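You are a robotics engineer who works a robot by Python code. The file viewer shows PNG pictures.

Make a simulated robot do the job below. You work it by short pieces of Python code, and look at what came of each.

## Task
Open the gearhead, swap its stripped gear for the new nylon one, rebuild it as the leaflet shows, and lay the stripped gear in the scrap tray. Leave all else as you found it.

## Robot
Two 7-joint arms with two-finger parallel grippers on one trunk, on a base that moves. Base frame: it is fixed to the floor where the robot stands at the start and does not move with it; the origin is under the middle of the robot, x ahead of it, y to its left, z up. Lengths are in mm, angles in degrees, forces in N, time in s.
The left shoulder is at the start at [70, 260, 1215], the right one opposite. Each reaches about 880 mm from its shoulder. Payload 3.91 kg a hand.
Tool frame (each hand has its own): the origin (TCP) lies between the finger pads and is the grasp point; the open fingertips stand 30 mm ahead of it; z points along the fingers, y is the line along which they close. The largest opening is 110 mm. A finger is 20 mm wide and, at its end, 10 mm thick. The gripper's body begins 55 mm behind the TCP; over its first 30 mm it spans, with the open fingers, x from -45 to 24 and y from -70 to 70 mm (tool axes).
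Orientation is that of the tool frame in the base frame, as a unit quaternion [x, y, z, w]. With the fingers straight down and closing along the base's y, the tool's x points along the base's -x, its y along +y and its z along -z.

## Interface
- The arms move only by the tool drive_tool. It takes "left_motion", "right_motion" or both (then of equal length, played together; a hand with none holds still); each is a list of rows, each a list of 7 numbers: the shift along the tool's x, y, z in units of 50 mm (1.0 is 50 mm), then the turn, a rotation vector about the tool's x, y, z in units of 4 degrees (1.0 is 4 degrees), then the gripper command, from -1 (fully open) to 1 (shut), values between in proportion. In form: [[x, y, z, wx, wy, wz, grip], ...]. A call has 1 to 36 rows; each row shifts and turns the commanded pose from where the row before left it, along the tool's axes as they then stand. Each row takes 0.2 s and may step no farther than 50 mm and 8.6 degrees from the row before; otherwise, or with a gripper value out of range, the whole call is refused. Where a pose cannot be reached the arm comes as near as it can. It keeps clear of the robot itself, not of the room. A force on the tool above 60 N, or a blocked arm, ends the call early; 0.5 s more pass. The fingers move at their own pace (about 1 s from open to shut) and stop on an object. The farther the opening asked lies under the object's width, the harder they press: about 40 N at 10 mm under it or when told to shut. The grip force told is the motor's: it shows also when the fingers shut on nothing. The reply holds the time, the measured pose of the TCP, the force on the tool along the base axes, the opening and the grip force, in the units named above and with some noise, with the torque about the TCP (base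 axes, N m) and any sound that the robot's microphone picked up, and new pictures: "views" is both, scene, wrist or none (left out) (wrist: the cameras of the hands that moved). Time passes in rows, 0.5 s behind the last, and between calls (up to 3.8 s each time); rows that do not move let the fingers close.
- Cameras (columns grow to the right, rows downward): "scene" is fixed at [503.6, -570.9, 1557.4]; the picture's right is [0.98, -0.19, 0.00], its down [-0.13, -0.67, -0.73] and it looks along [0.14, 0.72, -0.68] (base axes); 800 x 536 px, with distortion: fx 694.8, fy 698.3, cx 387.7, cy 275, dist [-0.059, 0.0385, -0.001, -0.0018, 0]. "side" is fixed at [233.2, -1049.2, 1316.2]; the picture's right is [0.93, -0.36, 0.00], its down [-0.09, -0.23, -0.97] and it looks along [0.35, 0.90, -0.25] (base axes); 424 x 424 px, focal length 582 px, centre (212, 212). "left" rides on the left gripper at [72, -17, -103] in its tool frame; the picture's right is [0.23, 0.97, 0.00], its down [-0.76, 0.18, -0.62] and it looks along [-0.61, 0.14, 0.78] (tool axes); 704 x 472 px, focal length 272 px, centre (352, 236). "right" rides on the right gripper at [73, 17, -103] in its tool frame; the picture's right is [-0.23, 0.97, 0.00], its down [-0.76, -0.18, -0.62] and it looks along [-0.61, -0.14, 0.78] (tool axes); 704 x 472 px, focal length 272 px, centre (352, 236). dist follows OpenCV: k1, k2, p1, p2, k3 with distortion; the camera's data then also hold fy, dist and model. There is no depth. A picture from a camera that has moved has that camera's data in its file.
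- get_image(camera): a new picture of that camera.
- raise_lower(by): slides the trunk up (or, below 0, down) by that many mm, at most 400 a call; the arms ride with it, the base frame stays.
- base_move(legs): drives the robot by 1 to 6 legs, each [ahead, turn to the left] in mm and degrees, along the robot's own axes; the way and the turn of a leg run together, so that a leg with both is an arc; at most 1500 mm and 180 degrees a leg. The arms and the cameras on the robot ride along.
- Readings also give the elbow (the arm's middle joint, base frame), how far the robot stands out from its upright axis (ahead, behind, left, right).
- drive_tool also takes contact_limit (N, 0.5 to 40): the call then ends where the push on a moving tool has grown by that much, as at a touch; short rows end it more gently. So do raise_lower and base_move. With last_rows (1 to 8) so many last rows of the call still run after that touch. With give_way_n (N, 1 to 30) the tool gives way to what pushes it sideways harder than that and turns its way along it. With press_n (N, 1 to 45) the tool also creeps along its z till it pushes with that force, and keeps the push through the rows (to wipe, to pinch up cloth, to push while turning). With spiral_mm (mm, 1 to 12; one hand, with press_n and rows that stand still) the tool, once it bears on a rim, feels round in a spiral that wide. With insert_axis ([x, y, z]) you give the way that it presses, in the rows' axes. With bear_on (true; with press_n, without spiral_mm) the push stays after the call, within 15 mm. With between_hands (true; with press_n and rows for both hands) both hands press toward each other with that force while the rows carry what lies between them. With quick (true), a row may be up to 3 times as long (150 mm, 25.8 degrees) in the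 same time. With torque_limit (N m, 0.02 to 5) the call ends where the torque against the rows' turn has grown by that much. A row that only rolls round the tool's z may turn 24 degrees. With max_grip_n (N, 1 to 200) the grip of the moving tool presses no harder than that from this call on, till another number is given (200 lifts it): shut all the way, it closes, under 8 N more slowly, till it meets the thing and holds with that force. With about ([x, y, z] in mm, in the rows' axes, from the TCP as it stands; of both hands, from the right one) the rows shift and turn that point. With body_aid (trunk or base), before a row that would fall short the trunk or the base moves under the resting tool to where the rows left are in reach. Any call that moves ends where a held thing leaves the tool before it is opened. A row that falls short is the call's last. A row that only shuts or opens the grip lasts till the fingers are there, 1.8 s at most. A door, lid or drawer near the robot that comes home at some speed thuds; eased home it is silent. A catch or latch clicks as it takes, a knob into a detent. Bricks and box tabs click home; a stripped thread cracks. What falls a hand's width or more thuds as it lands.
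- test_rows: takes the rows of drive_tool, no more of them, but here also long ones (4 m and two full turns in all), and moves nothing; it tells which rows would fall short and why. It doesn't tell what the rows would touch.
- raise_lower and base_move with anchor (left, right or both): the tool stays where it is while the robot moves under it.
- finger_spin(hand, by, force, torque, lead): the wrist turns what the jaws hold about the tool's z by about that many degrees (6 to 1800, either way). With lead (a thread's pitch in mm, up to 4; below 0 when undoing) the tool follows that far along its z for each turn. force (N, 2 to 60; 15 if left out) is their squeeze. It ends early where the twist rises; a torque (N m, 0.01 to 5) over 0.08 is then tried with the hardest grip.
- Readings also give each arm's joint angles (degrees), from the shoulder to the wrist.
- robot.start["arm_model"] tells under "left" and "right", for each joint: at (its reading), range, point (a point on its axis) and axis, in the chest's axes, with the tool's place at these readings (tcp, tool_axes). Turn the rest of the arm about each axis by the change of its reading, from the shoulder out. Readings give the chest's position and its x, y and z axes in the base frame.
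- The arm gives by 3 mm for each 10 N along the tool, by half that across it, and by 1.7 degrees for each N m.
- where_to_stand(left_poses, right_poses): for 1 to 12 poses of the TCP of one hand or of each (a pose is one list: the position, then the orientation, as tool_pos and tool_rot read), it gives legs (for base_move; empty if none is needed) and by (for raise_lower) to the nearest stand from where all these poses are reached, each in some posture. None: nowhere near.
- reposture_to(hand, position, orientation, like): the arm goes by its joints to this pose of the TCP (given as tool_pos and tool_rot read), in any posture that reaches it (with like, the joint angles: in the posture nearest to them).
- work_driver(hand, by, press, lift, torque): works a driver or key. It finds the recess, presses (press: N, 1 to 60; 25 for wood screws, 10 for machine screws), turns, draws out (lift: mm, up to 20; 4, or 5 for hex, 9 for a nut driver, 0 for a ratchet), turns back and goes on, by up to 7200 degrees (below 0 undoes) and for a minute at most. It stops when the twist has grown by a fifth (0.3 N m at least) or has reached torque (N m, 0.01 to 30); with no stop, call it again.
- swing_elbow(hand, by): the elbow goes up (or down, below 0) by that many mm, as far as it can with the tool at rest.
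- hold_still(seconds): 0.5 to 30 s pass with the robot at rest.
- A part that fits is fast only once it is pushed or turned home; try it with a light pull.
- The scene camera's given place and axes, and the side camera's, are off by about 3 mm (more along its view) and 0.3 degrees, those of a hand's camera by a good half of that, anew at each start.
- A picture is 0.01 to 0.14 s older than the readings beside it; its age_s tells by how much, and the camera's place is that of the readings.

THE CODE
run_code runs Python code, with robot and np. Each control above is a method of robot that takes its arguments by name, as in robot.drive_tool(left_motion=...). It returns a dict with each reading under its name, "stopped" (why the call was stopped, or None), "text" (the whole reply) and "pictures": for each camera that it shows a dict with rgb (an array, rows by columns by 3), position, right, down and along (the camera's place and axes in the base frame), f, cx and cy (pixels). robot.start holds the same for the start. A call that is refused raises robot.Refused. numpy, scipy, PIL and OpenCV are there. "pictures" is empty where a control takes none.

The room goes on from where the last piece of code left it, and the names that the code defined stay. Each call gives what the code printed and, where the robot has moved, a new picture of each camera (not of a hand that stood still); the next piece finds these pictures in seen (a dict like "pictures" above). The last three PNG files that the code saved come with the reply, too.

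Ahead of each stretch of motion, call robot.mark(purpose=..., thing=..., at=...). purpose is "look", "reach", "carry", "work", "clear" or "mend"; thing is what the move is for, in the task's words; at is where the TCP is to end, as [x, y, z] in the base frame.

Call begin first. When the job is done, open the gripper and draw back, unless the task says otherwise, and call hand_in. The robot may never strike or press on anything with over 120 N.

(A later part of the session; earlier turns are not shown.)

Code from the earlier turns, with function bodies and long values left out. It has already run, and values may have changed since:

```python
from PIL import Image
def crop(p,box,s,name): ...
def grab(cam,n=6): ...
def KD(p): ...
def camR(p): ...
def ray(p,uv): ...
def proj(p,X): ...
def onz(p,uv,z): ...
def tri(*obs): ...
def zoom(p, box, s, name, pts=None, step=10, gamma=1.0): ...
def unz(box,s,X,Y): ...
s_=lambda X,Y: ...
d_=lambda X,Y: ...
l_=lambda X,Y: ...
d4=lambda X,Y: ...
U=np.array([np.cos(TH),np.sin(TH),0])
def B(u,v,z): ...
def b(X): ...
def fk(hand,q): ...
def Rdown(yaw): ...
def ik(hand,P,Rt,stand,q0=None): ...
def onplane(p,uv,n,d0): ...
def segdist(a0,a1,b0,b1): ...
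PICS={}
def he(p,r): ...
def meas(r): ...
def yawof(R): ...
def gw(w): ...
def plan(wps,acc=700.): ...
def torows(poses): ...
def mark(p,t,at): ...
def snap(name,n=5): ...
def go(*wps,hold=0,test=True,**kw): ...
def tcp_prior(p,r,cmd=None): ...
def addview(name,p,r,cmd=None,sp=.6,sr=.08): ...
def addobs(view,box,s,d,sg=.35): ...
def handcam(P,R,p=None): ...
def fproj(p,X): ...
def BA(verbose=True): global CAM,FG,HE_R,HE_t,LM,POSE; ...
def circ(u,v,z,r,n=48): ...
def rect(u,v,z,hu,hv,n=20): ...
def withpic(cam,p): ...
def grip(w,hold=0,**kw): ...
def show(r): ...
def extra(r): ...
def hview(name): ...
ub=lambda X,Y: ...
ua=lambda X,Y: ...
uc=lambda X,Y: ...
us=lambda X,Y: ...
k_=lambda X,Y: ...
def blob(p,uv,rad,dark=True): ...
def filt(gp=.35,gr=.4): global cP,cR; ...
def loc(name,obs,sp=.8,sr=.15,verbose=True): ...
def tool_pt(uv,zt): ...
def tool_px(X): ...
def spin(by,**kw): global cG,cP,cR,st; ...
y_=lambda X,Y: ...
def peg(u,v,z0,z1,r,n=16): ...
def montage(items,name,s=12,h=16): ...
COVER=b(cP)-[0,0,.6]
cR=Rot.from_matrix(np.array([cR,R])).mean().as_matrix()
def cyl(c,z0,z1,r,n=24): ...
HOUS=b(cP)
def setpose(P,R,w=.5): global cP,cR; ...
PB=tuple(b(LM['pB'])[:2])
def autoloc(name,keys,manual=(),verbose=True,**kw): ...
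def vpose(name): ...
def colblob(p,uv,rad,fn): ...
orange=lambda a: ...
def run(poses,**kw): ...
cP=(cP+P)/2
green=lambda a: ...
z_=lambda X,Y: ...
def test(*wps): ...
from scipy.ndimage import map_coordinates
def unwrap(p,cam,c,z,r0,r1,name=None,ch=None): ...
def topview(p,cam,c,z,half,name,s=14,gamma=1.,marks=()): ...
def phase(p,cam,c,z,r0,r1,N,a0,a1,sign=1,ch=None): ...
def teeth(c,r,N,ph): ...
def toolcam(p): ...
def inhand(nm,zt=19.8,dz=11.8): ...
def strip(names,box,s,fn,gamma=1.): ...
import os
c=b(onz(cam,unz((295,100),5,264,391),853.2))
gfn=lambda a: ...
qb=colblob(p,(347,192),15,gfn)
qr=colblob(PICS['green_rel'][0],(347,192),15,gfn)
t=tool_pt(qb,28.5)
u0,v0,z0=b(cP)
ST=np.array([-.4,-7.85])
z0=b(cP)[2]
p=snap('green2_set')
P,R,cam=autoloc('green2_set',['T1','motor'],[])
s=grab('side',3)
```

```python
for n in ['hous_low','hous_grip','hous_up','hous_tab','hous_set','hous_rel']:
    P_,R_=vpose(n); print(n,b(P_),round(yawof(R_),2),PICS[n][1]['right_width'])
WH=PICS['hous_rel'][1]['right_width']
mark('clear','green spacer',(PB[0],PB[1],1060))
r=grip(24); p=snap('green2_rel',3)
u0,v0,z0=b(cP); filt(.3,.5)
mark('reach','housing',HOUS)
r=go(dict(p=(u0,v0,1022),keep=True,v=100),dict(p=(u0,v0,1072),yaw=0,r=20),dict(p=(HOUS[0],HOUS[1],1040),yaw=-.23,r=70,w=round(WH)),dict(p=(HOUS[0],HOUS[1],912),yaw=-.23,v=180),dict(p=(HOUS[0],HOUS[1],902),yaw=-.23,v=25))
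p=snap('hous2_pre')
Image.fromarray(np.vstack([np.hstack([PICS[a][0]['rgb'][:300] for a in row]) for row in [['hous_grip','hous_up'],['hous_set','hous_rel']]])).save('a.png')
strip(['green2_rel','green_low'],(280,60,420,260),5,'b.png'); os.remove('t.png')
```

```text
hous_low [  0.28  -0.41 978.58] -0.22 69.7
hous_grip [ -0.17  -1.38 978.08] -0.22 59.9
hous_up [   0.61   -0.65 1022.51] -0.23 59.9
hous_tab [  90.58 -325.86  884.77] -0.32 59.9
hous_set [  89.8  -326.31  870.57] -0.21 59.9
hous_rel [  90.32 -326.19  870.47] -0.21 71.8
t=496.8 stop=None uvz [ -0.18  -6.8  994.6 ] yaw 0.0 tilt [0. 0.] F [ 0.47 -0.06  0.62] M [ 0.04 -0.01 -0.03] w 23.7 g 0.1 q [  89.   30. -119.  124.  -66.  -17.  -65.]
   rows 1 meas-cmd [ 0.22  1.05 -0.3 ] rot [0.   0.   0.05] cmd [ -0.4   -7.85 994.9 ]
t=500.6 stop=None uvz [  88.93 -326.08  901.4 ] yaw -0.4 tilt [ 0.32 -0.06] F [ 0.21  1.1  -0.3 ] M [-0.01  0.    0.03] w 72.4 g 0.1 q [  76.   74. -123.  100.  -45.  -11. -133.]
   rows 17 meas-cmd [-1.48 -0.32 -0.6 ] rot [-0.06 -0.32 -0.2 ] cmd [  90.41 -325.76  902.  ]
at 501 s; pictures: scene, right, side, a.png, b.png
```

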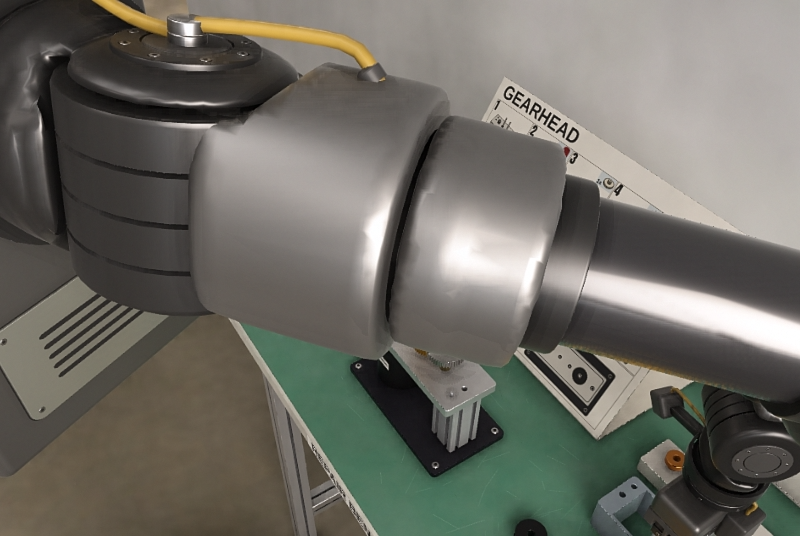

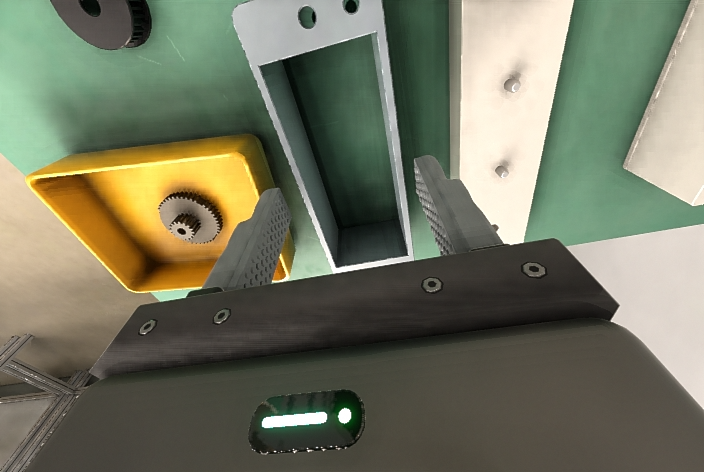

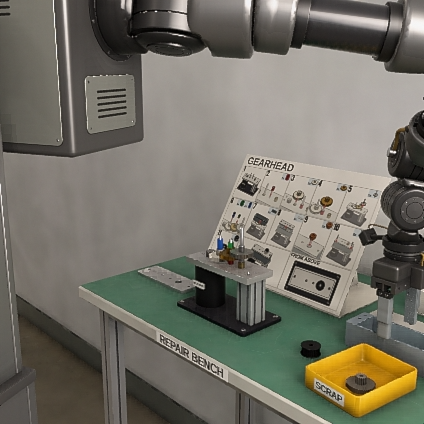

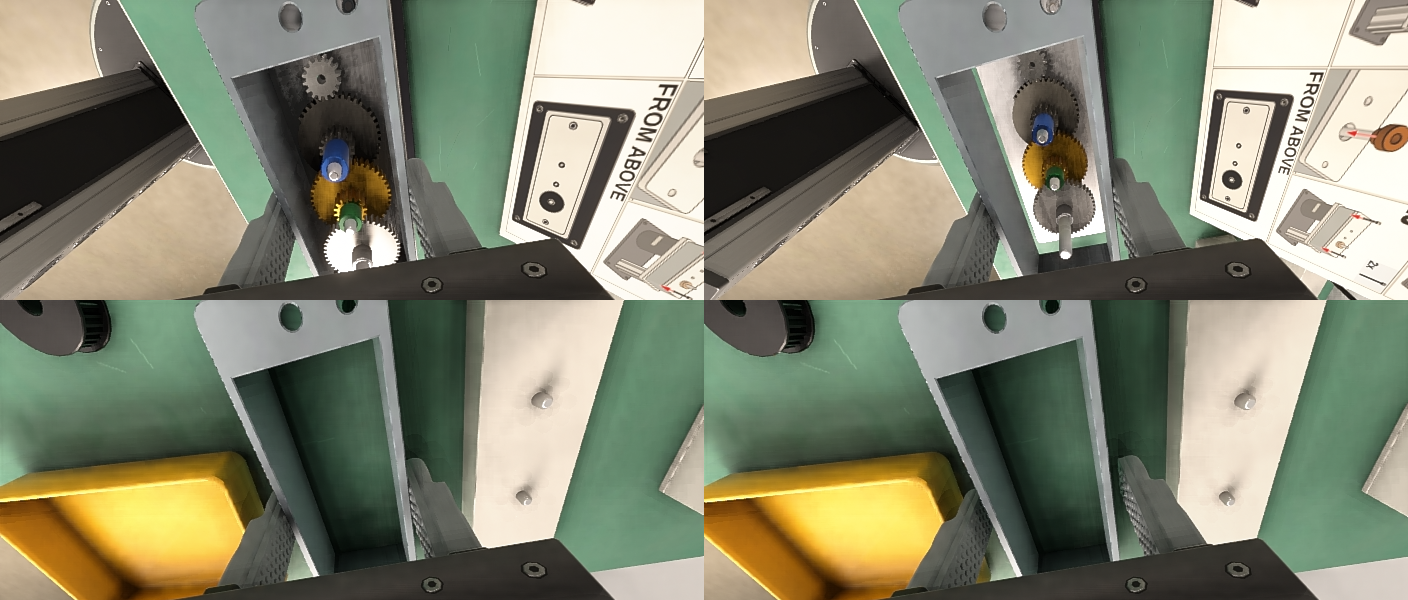

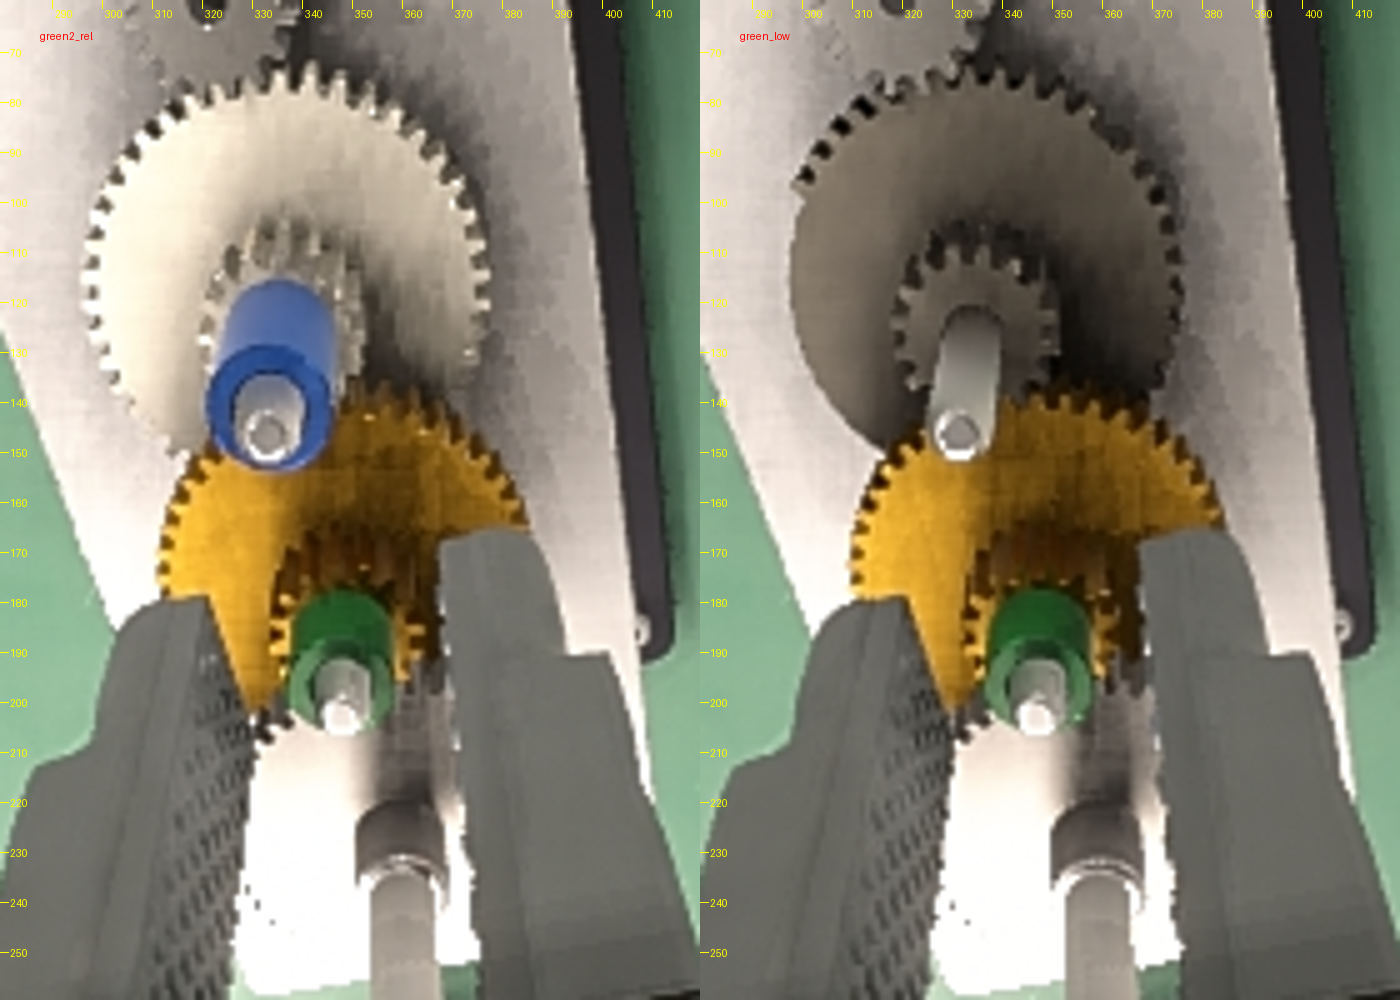

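```python
def blob2(p,uv,rad,dark=True):
    q=dict(p); q['rgb']=np.pad(p['rgb'],((20,0),(0,0),(0,0)),mode='edge'); return blob(q,(uv[0],uv[1]+20),rad,dark)-[0,20]
P,R=vpose('hous2_pre'); p=PICS['hous2_pre'][0]; cam=handcam(P,R,p)
c=b(onz(cam,blob2(p,(306.5,17),15),866.3)); 
Pr,Rr=vpose('hous_rel'); pr=PICS['hous_rel'][0]; qr=blob2(pr,(290,17),18); c0=b(onz(handcam(Pr,Rr,pr),qr,866.3)); print(c,c0,qr)
tg=b(Pr)+c-c0; print(b(P),tg)
setpose(cP+.6*(P-cP),R)
r=go(dict(p=(tg[0],tg[1],880),yaw=-.23,v=60),dict(p=(tg[0],tg[1],870.4),yaw=-.23,v=25),contact_limit=4)
p=snap('hous2_low'); q=blob2(p,(290,17),18); print(q,tool_pt(q,4.2),tool_pt(qr,4.2))
Image.fromarray(np.vstack([p['rgb'][:300],pr['rgb'][:300]])).resize((1408,1200)).save('a.png')
```

```text
[  90.38 -250.74  866.3 ] [  90.44 -250.71  866.3 ] [289.85  18.06]
[  88.47 -326.21  901.36] [  90.26 -326.22  870.47]
t=502.3 stop=None uvz [  90.25 -326.27  870.4 ] yaw -0.5 tilt [-0.29  0.22] F [ 0.44  0.58 -0.6 ] M [ 0.02 -0.01 -0.03] w 72.4 g 0.1 q [  72.   70. -123.   95.  -40.  -10. -134.]
   rows 5 meas-cmd [-0.01 -0.05  0.  ] rot [ 0.22  0.29 -0.29] cmd [  90.26 -326.22  870.4 ]
[293.83  16.05] [75.65  1.24  4.2 ] [75.47 -0.13  4.2 ]
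at 502 s; pictures: scene, right, side, a.png
```

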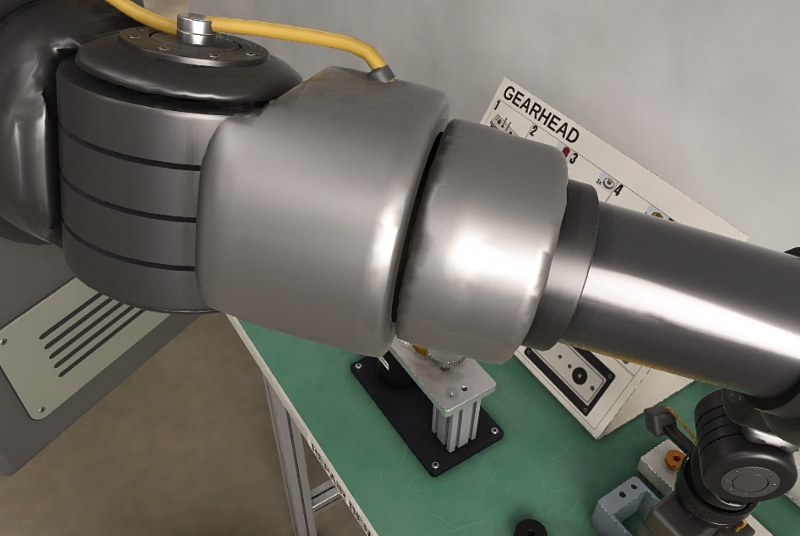

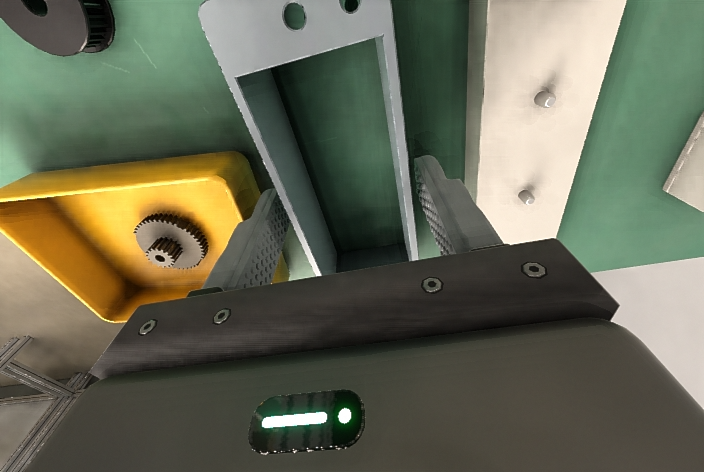

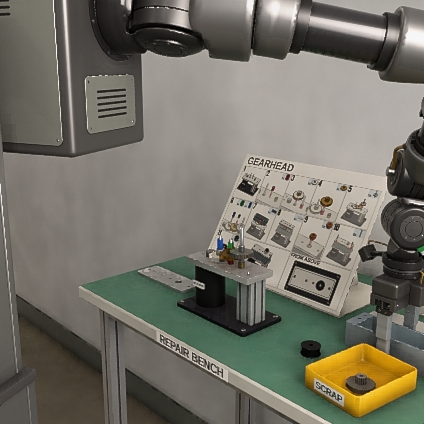

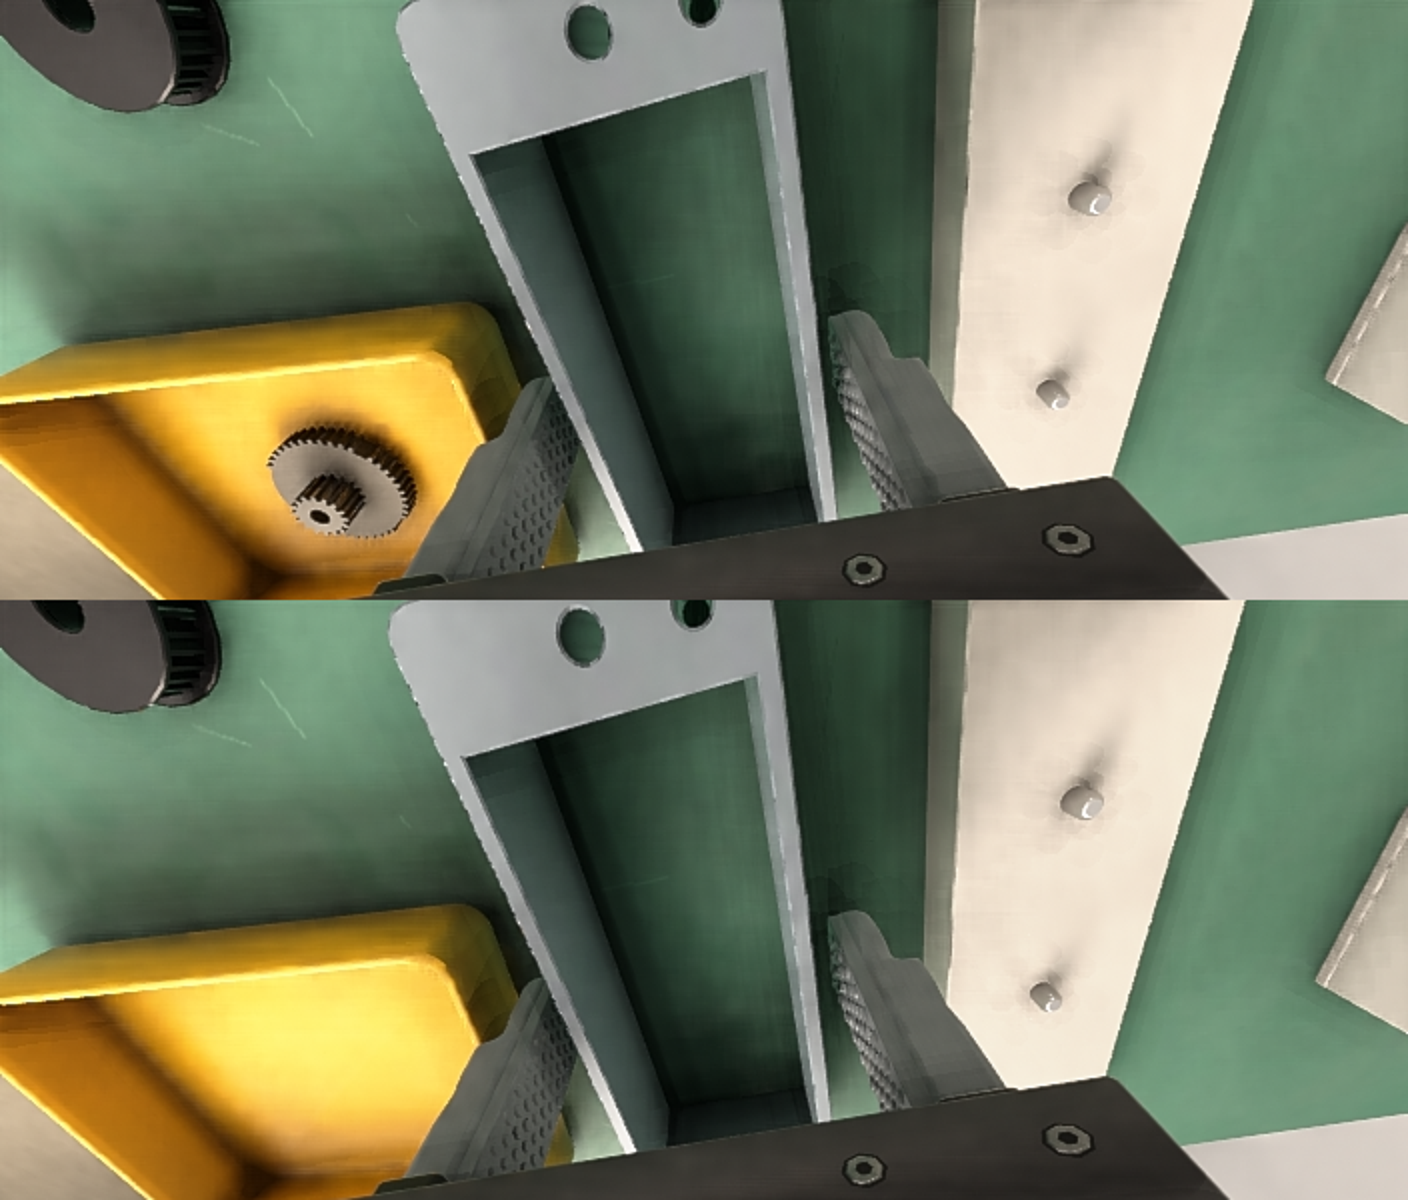

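```python
r=run([(cP+.8*U,cR,gw(63))])
r=grip(0,max_grip_n=200)
p=snap('hous2_grip')
def edge_line(p,p0,p1,half=4,n=40,ch=None):
    g=p['rgb'].astype(float).mean(2) if ch is None else p['rgb'][...,ch].astype(float)
    p0=np.array(p0,float);p1=np.array(p1,float); d=(p1-p0)/np.linalg.norm(p1-p0); nn=np.array([-d[1],d[0]]); s=np.arange(-half,half+.01,.25); pts=[]
    for t in np.linspace(0,1,n):
        c=p0+(p1-p0)*t; X=c[None]+s[:,None]*nn; v=map_coordinates(g,[X[:,1],X[:,0]],order=3); dv=np.abs(np.gradient(v)); w=np.clip(dv-.5*dv.max(),0,None); pts.append(c+nn*(w*s).sum()/w.sum())
    return np.array(pts)
def housfit(nm):
    p=PICS[nm][0]; zt=4.2
    e1=np.array([tool_pt(q,zt) for q in edge_line(p,(245,75),(365,41))])   # inner end wall
    e2=np.array([tool_pt(q,zt) for q in edge_line(p,(390,15),(405,150),3)])  # outer right wall
    k1=np.polyfit(e1[:,1],e1[:,0],1); k2=np.polyfit(e2[:,0],e2[:,1],1); h=tool_pt(blob2(p,(290,17),18),zt)
    print(nm,'end x %.2f slope %.2f'%(k1[1],np.degrees(k1[0])),'| side y0 %.2f slope %.2f'%(k2[1],np.degrees(k2[0])),'| hole',h[:2])
for nm in ['hous_grip','hous_up','hous_tab','hous_set','hous_rel','hous2_low','hous2_grip']: housfit(nm)
```

```text
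t=502.9 stop=None uvz [  91.61 -324.44  871.1 ] yaw -0.5 tilt [-0.22  0.13] F [-0.06  0.67 -1.  ] M [-0.03 -0.02  0.01] w 63.0 g 0.1 q [  72.   70. -123.   94.  -40.   -9. -134.]
   rows 1 meas-cmd [0.55 1.78 0.7 ] rot [ 0.13  0.22 -0.29] cmd [  91.06 -326.22  870.4 ]
t=503.9 stop=None uvz [  91.4  -324.68  871.  ] yaw -0.4 tilt [-0.22  0.13] F [ 0.11 -0.1   0.32] M [ 0.19  0.08 -0.02] w 59.8 g 39.9 q [  71.   70. -123.   94.  -40.   -9. -134.]
   rows 1 meas-cmd [0.35 1.54 0.6 ] rot [ 0.12  0.22 -0.13] cmd [  91.06 -326.22  870.4 ]
hous_grip end x 64.76 slope 0.10 | side y0 29.99 slope 0.45 | hole [75.59 -0.06]
hous_up end x 64.94 slope -0.02 | side y0 29.57 slope 0.13 | hole [75.87 -1.05]
hous_tab end x 64.79 slope 0.08 | side y0 29.60 slope -0.01 | hole [75.68  0.  ]
hous_set end x 64.80 slope 0.12 | side y0 29.55 slope 0.13 | hole [75.69  0.07]
hous_rel end x 64.61 slope 0.07 | side y0 29.22 slope 0.26 | hole [75.47 -0.13]
hous2_low end x 64.80 slope 0.24 | side y0 30.70 slope 0.05 | hole [75.65  1.24]
hous2_grip end x 64.60 slope 0.28 | side y0 29.56 slope 0.00 | hole [75.46 -0.16]
at 504 s; pictures: scene, right, side
```

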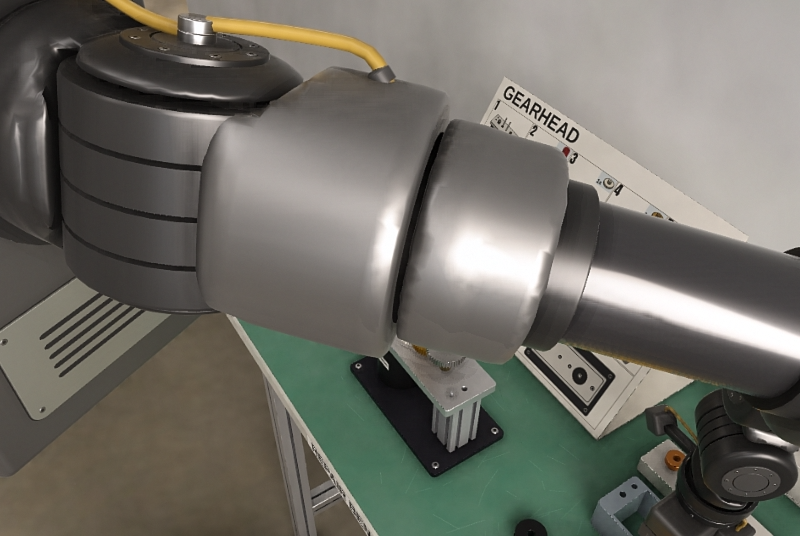

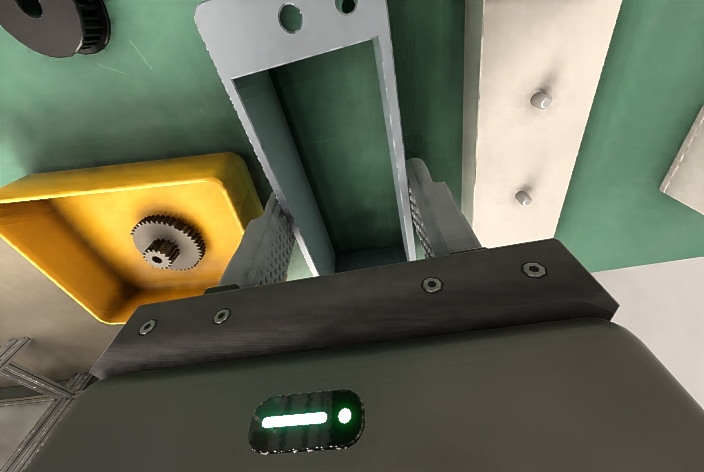

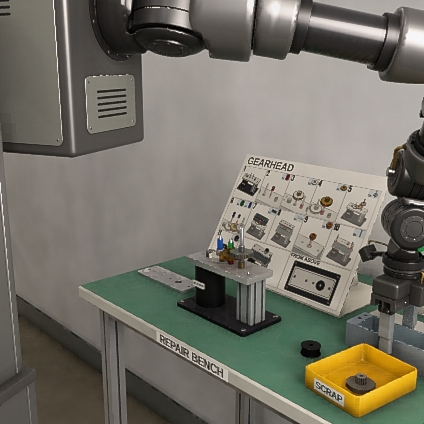

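```python
u0,v0,z0=b(cP); HT=np.array([-.65,-.45]); YH=-.15
mark('carry','housing',(HT[0],HT[1],978))
r=go(dict(p=(u0,v0,z0+15),keep=True,v=60),dict(p=(u0,v0,1078),yaw=YH,r=70,v=200),dict(p=(HT[0],HT[1],1082),yaw=YH,r=10,v=200),dict(p=(HT[0],HT[1],1030),yaw=YH,v=70),dict(p=(HT[0],HT[1],1020),yaw=YH,v=22),hold=1)
p=snap('hous2_up'); housfit('hous2_up')
P,R,cam=autoloc('hous2_up',['motor'],[])
zoom(p,(270,30,430,270),5,'a.png',pts=np.vstack([fproj(cam,LM[k]) for k in ['pA','pB','motor','b3','shaft2']]))
s=grab('side',3); zoom(s,(175,195,285,295),9,'b.png')
```

```text
t=508.6 stop=None uvz [   0.06   -0.13 1020.5 ] yaw -0.4 tilt [-0.22  0.13] F [ 0.22  0.02 -4.9 ] M [0.01 0.04 0.02] w 59.8 g 39.9 q [  92.   29. -117.  126.  -67.  -14.  -62.]
   rows 22 meas-cmd [0.71 0.32 0.5 ] rot [ 0.12  0.22 -0.21] cmd [  -0.65   -0.45 1020.  ]
hous2_up end x 64.91 slope 0.17 | side y0 29.47 slope 0.13 | hole [75.7  -1.23]
loc [  -0.68    0.08 1020.45] yaw -0.35 tilt [-0.14  0.14] prior [  -0.64   -0.11 1020.47] res [-0.  -0.1]
at 509 s; pictures: scene, right, side, a.png, b.png
```

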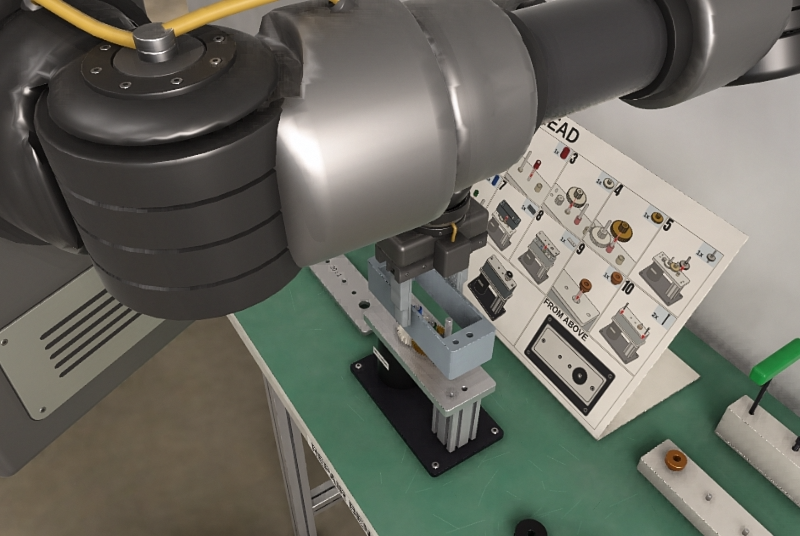

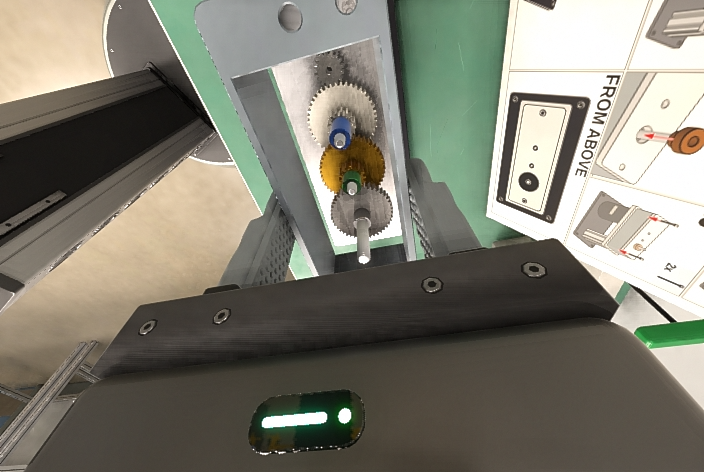

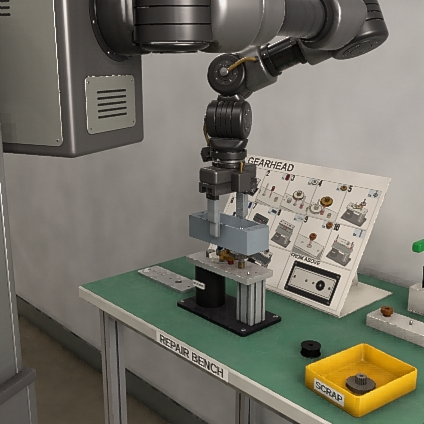

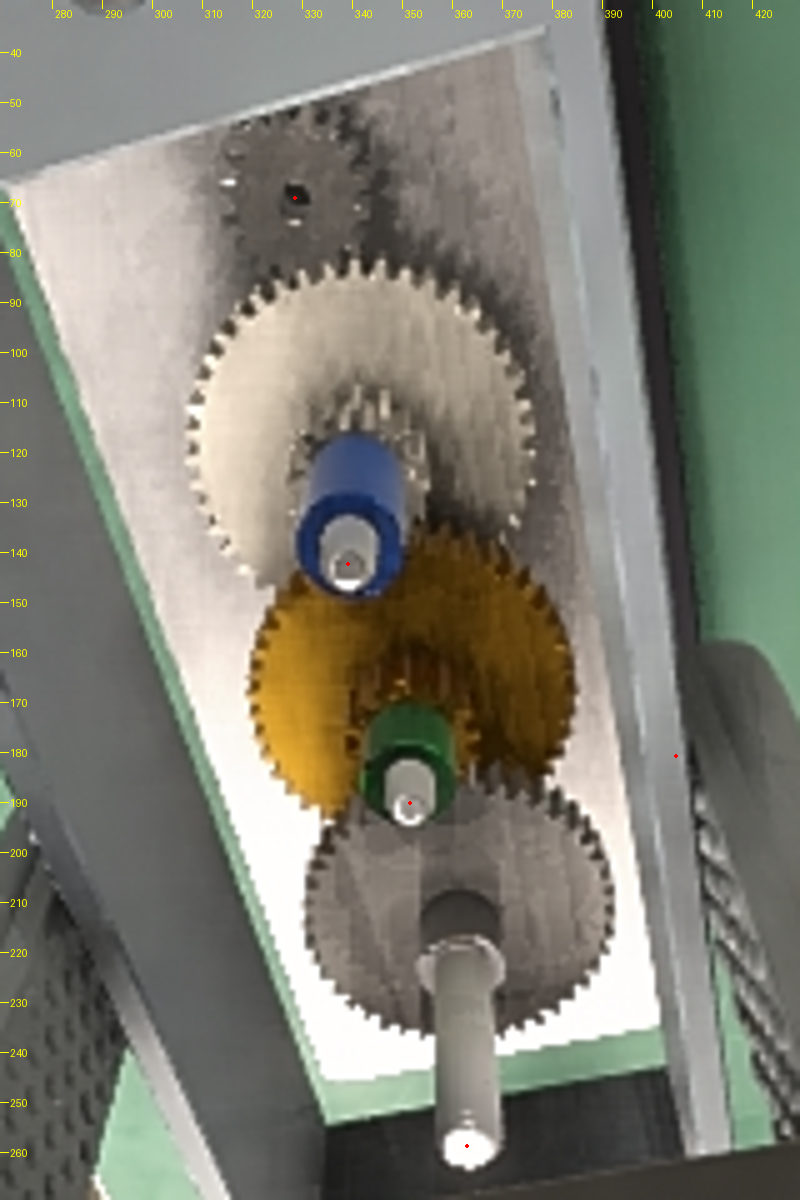

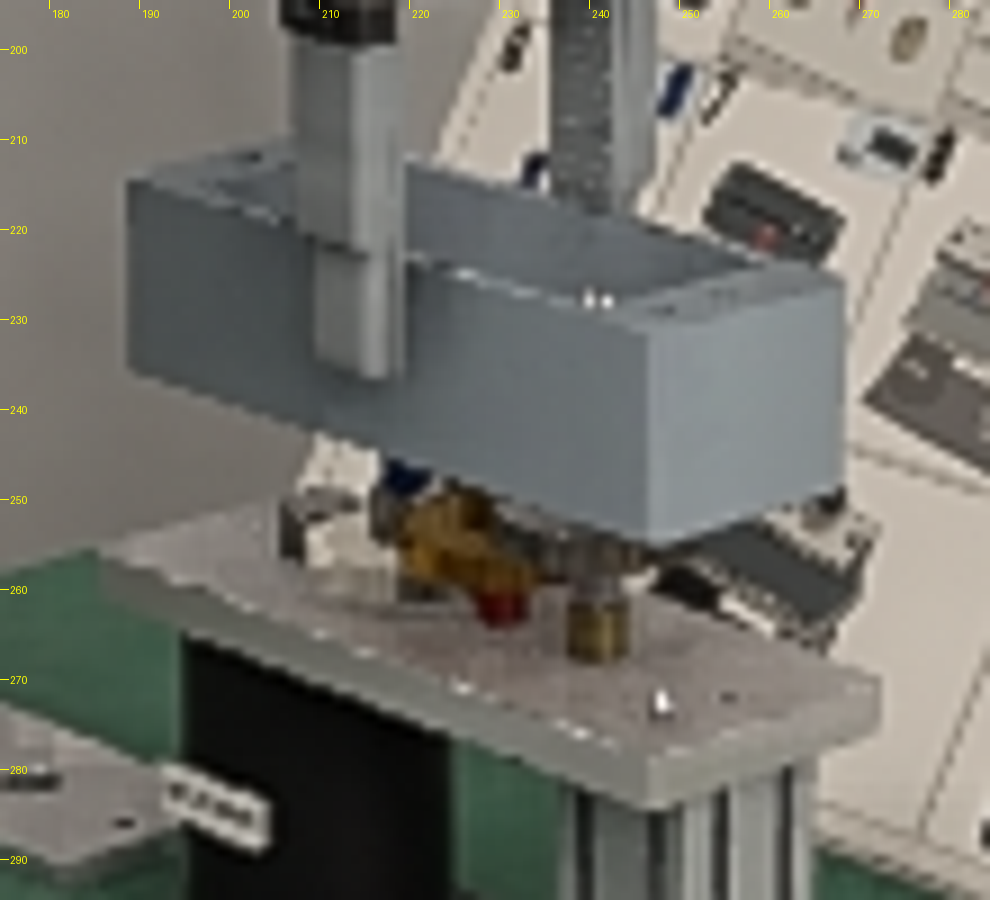

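```python
setpose(cP+.6*(P-cP),R,.7)
r=go(dict(p=(HT[0],HT[1]-.1,1012),yaw=YH,v=22),dict(p=(HT[0],HT[1]-.1,987),yaw=YH,v=25),contact_limit=5)
p=snap('hous2_dow'); housfit('hous2_dow')
P,R,cam=autoloc('hous2_dow',['motor'],[])
zoom(p,(270,30,430,270),5,'a.png',pts=np.vstack([fproj(cam,LM[k]) for k in ['pA','pB','motor','b3','shaft2']]))
s=grab('side',3); zoom(s,(175,195,285,295),9,'b.png')
```

```text
t=510.6 stop=None uvz [  1.28   0.25 986.9 ] yaw 0.1 tilt [-0.06  0.09] F [-0.74 -0.79 -3.4 ] M [ 0.04 -0.01 -0.02] w 59.8 g 40.6 q [  88.   29. -118.  122.  -66.  -17.  -66.]
   rows 8 meas-cmd [ 1.93  0.8  -0.1 ] rot [0.09 0.06 0.29] cmd [ -0.65  -0.55 987.  ]
hous2_dow end x 64.76 slope 0.17 | side y0 29.80 slope 0.23 | hole [75.59 -0.63]
loc [ -0.24  -0.75 987.16] yaw 0.17 tilt [-0.11  0.09] prior [  0.72   0.12 986.93] res [-0.3  0.3]
at 511 s; pictures: scene, right, side, a.png, b.png
```

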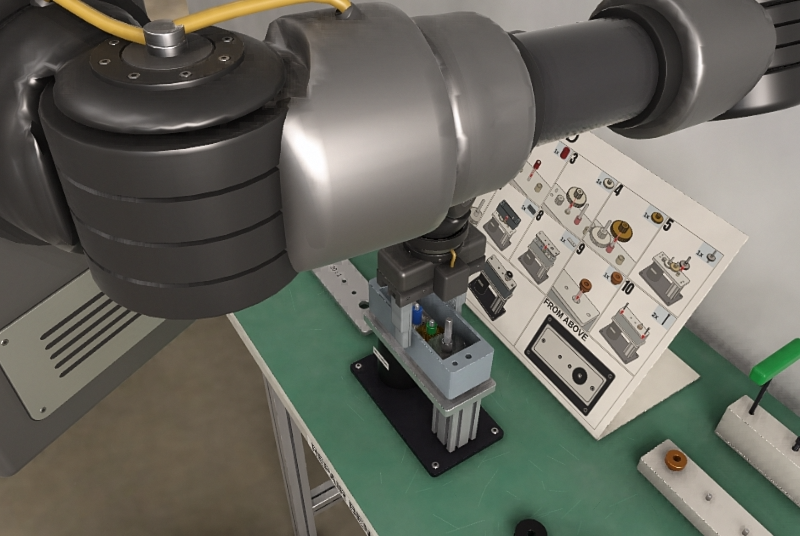

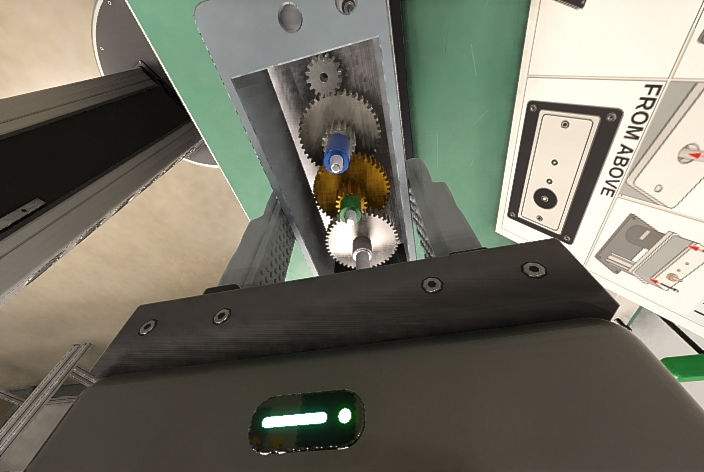

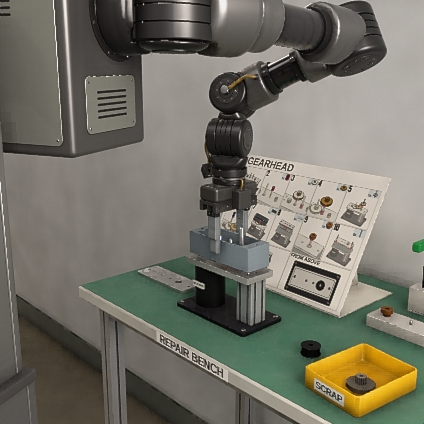

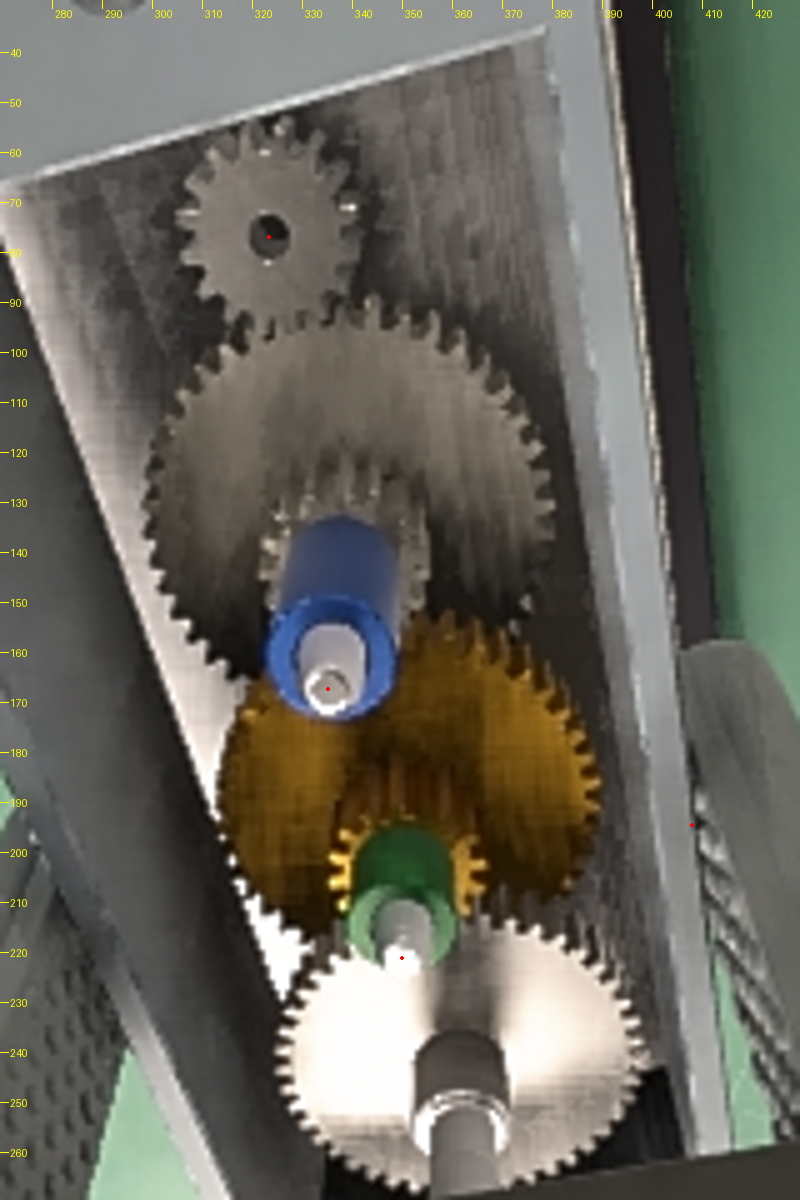

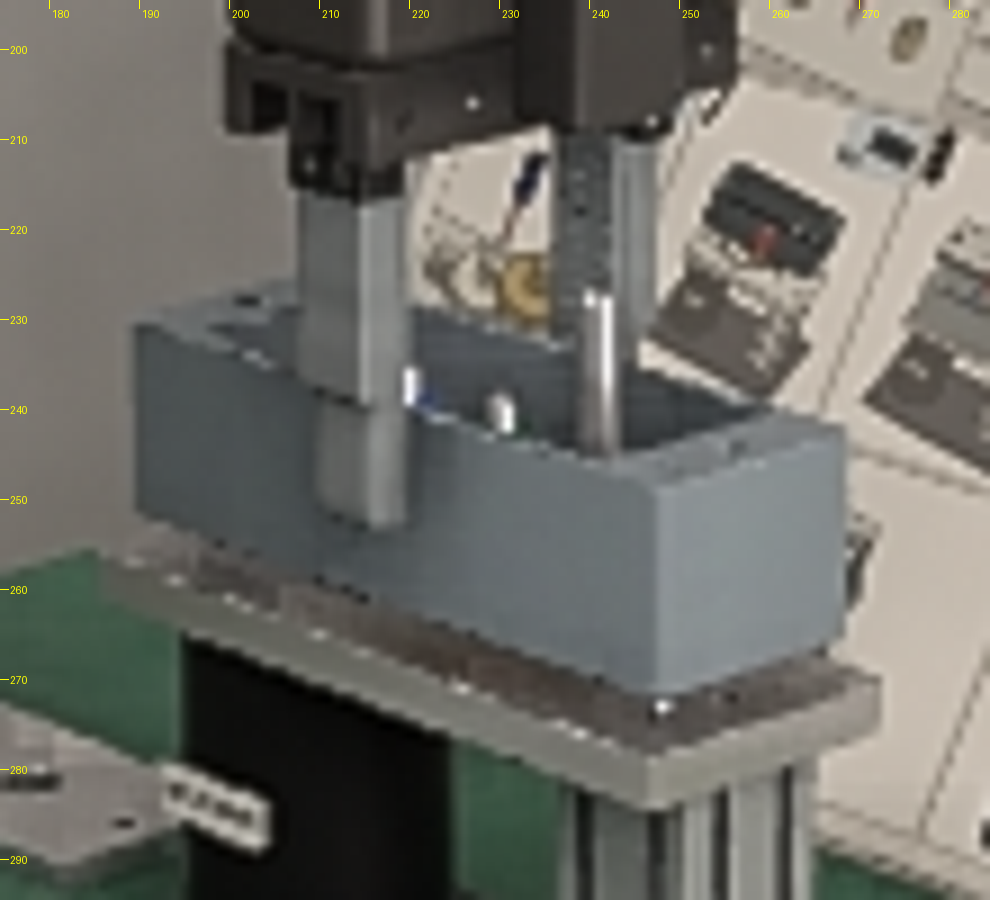

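```python
setpose(cP+.6*(P-cP),R,.6)
r=go(dict(p=(HT[0],HT[1]-.1,985),yaw=YH,v=8),dict(p=(HT[0],HT[1]-.1,973),yaw=YH,v=10),contact_limit=9)
p=snap('hous2_set'); housfit('hous2_set')
P,R,cam=autoloc('hous2_set',['motor'],[])
zoom(p,(270,0,430,270),4,'a.png',pts=np.vstack([fproj(cam,LM[k]) for k in ['pA','pB','motor','H1','D1']]))
s=grab('side',3); zoom(s,(175,195,285,295),9,'b.png')
```

```text
t=512.9 stop=stopped in row 8 (right hand): the force on the tool changed by as much as was asked; the commanded pose now lies on the row's line, as far along as the tool got uvz [ -1.74  -1.15 978.9 ] yaw -0.1 tilt [0. 0.] F [-0.48 -0.13 -4.6 ] M [-0.01  0.01  0.  ] w 59.8 g 40.5 q [  86.   29. -118.  121.  -65.  -18.  -66.]
   rows 8 meas-cmd [-1.09 -0.6   5.9 ] rot [0.   0.   0.04] cmd [ -0.65  -0.55 978.9 ]
   TEXT ["stopped in row 8 (right hand): the force on the tool changed by as much as was asked; the commanded pose now lies on the row's line, as far along as the tool got"]
hous2_set end x 64.70 slope 0.18 | side y0 30.07 slope 0.55 | hole [75.45 -0.17]
loc [ -0.69  -0.86 978.34] yaw -0.14 tilt [-0.    0.02] prior [ -1.74  -1.09 978.5 ] res [ 0.3 -0.1]
at 513 s; pictures: scene, right, side, a.png, b.png
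```

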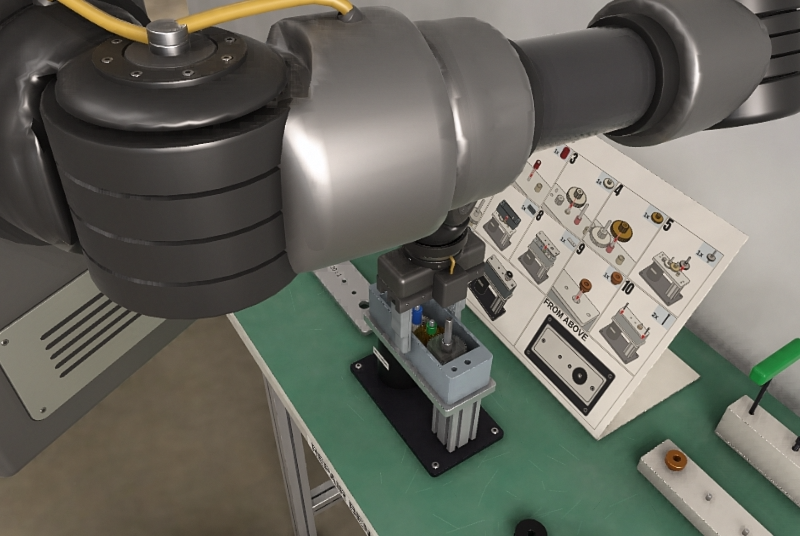

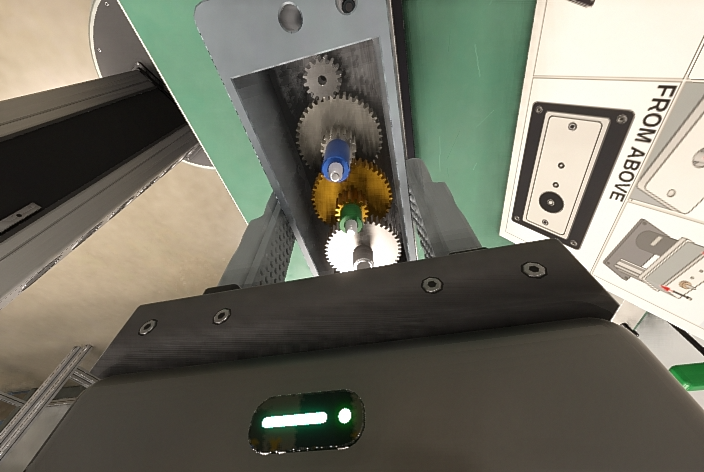

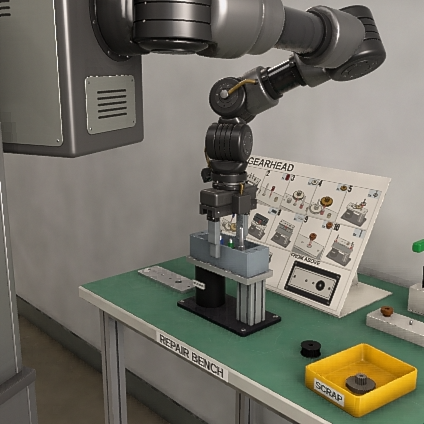

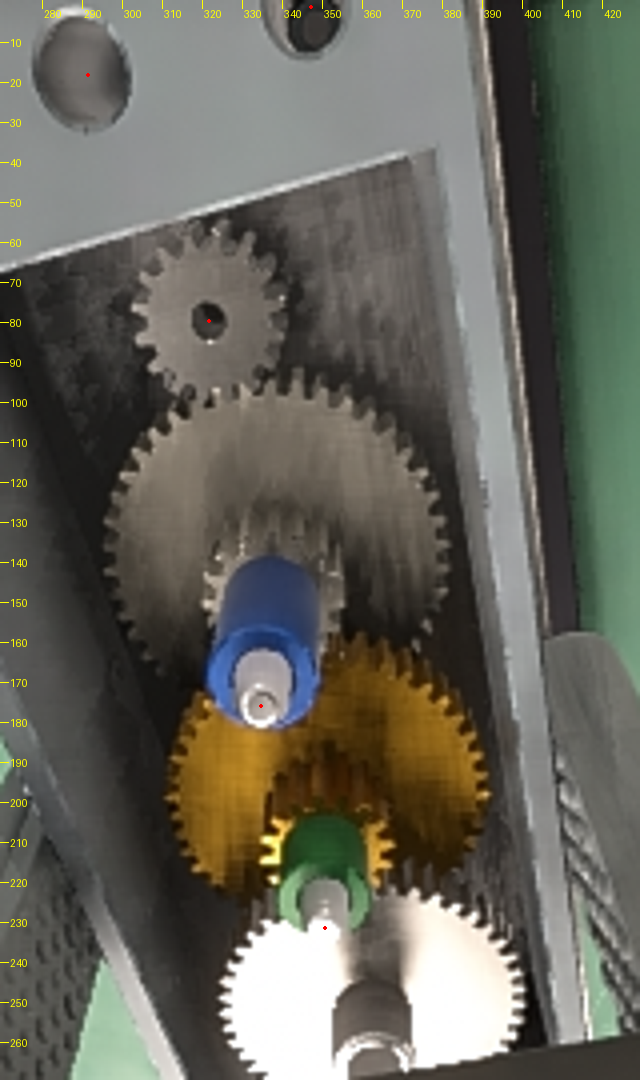

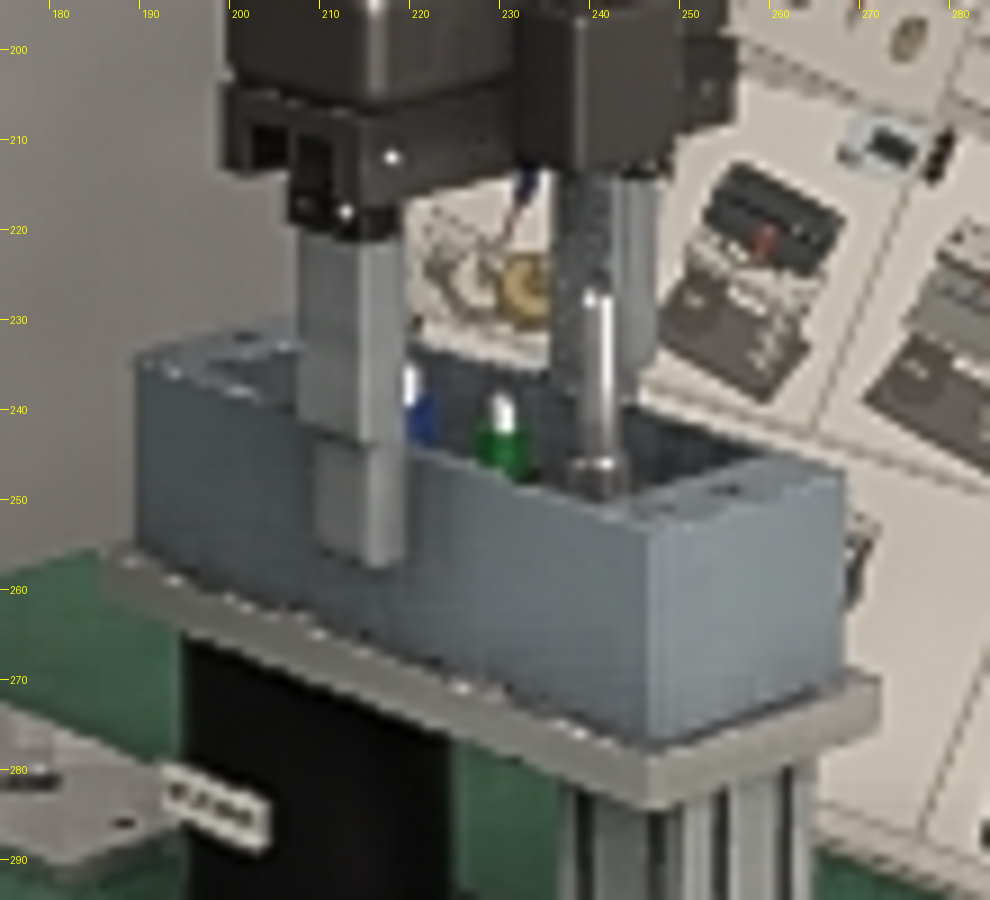

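```python
for n in ['cover_low','cover_grip','cover_up','cover_tab','cover_set','cover_rel']:
    P_,R_=vpose(n); print(n,b(P_),round(yawof(R_),2),PICS[n][1]['right_width'])
mark('clear','housing',(HT[0],HT[1],1050))
r=grip(72); p=snap('hous2_rel',3); housfit('hous2_rel')
s=grab('side',3); zoom(s,(175,195,285,295),9,'b.png')
u0,v0,z0=b(cP); filt(.3,.5)
mark('reach','cover',COVER)
r=go(dict(p=(u0,v0,1008),keep=True,v=90),dict(p=(u0,v0,1050),yaw=-.15,r=22),dict(p=(COVER[0],COVER[1],1035),yaw=-.15,r=70),dict(p=(COVER[0],COVER[1],882),yaw=-.15,v=180),dict(p=(COVER[0],COVER[1],872),yaw=-.15,v=25))
p=snap('cover2_pre')
Image.fromarray(np.vstack([np.hstack([PICS[a][0]['rgb'][:300] for a in row]) for row in [['cover_grip','cover_up'],['cover_set','cover_rel']]])).save('a.png')
```

```text
cover_low [  -1.06   -0.69 1007.86] -0.19 69.7
cover_grip [  -0.9    -0.63 1007.93] -0.19 59.8
cover_up [  -0.68   -1.09 1051.86] -0.17 59.8
cover_tab [ 21.42 221.12 862.63] -0.12 59.8
cover_set [ 21.8 222.3 852.3] -0.16 59.8
cover_rel [ 21.98 222.2  852.3 ] -0.12 73.7
t=513.5 stop=None uvz [ -2.26   1.09 977.5 ] yaw -0.4 tilt [-0.16  0.03] F [ 0.1   0.04 -0.85] M [-0.01  0.04 -0.04] w 71.9 g 0.1 q [  86.   29. -118.  121.  -65.  -18.  -66.]
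   rows 1 meas-cmd [-1.61  1.64 -1.4 ] rot [ 0.03  0.16 -0.21] cmd [ -0.65  -0.55 978.9 ]
hous2_rel end x 63.99 slope 0.24 | side y0 30.74 slope -0.16 | hole [74.66  0.6 ]
t=516.8 stop=None uvz [ 23.42 222.49 871.2 ] yaw -0.4 tilt [-0.09 -0.06] F [ 0.36 -1.   -0.1 ] M [-0.01  0.05  0.  ] w 71.9 g 0.0 q [  74.   -6. -121.   63.  -57.   -2.  -82.]
   rows 15 meas-cmd [ 1.61  0.86 -0.8 ] rot [-0.06  0.09 -0.21] cmd [ 21.81 221.63 872.  ]
at 517 s; pictures: scene, right, side, b.png, a.png
```

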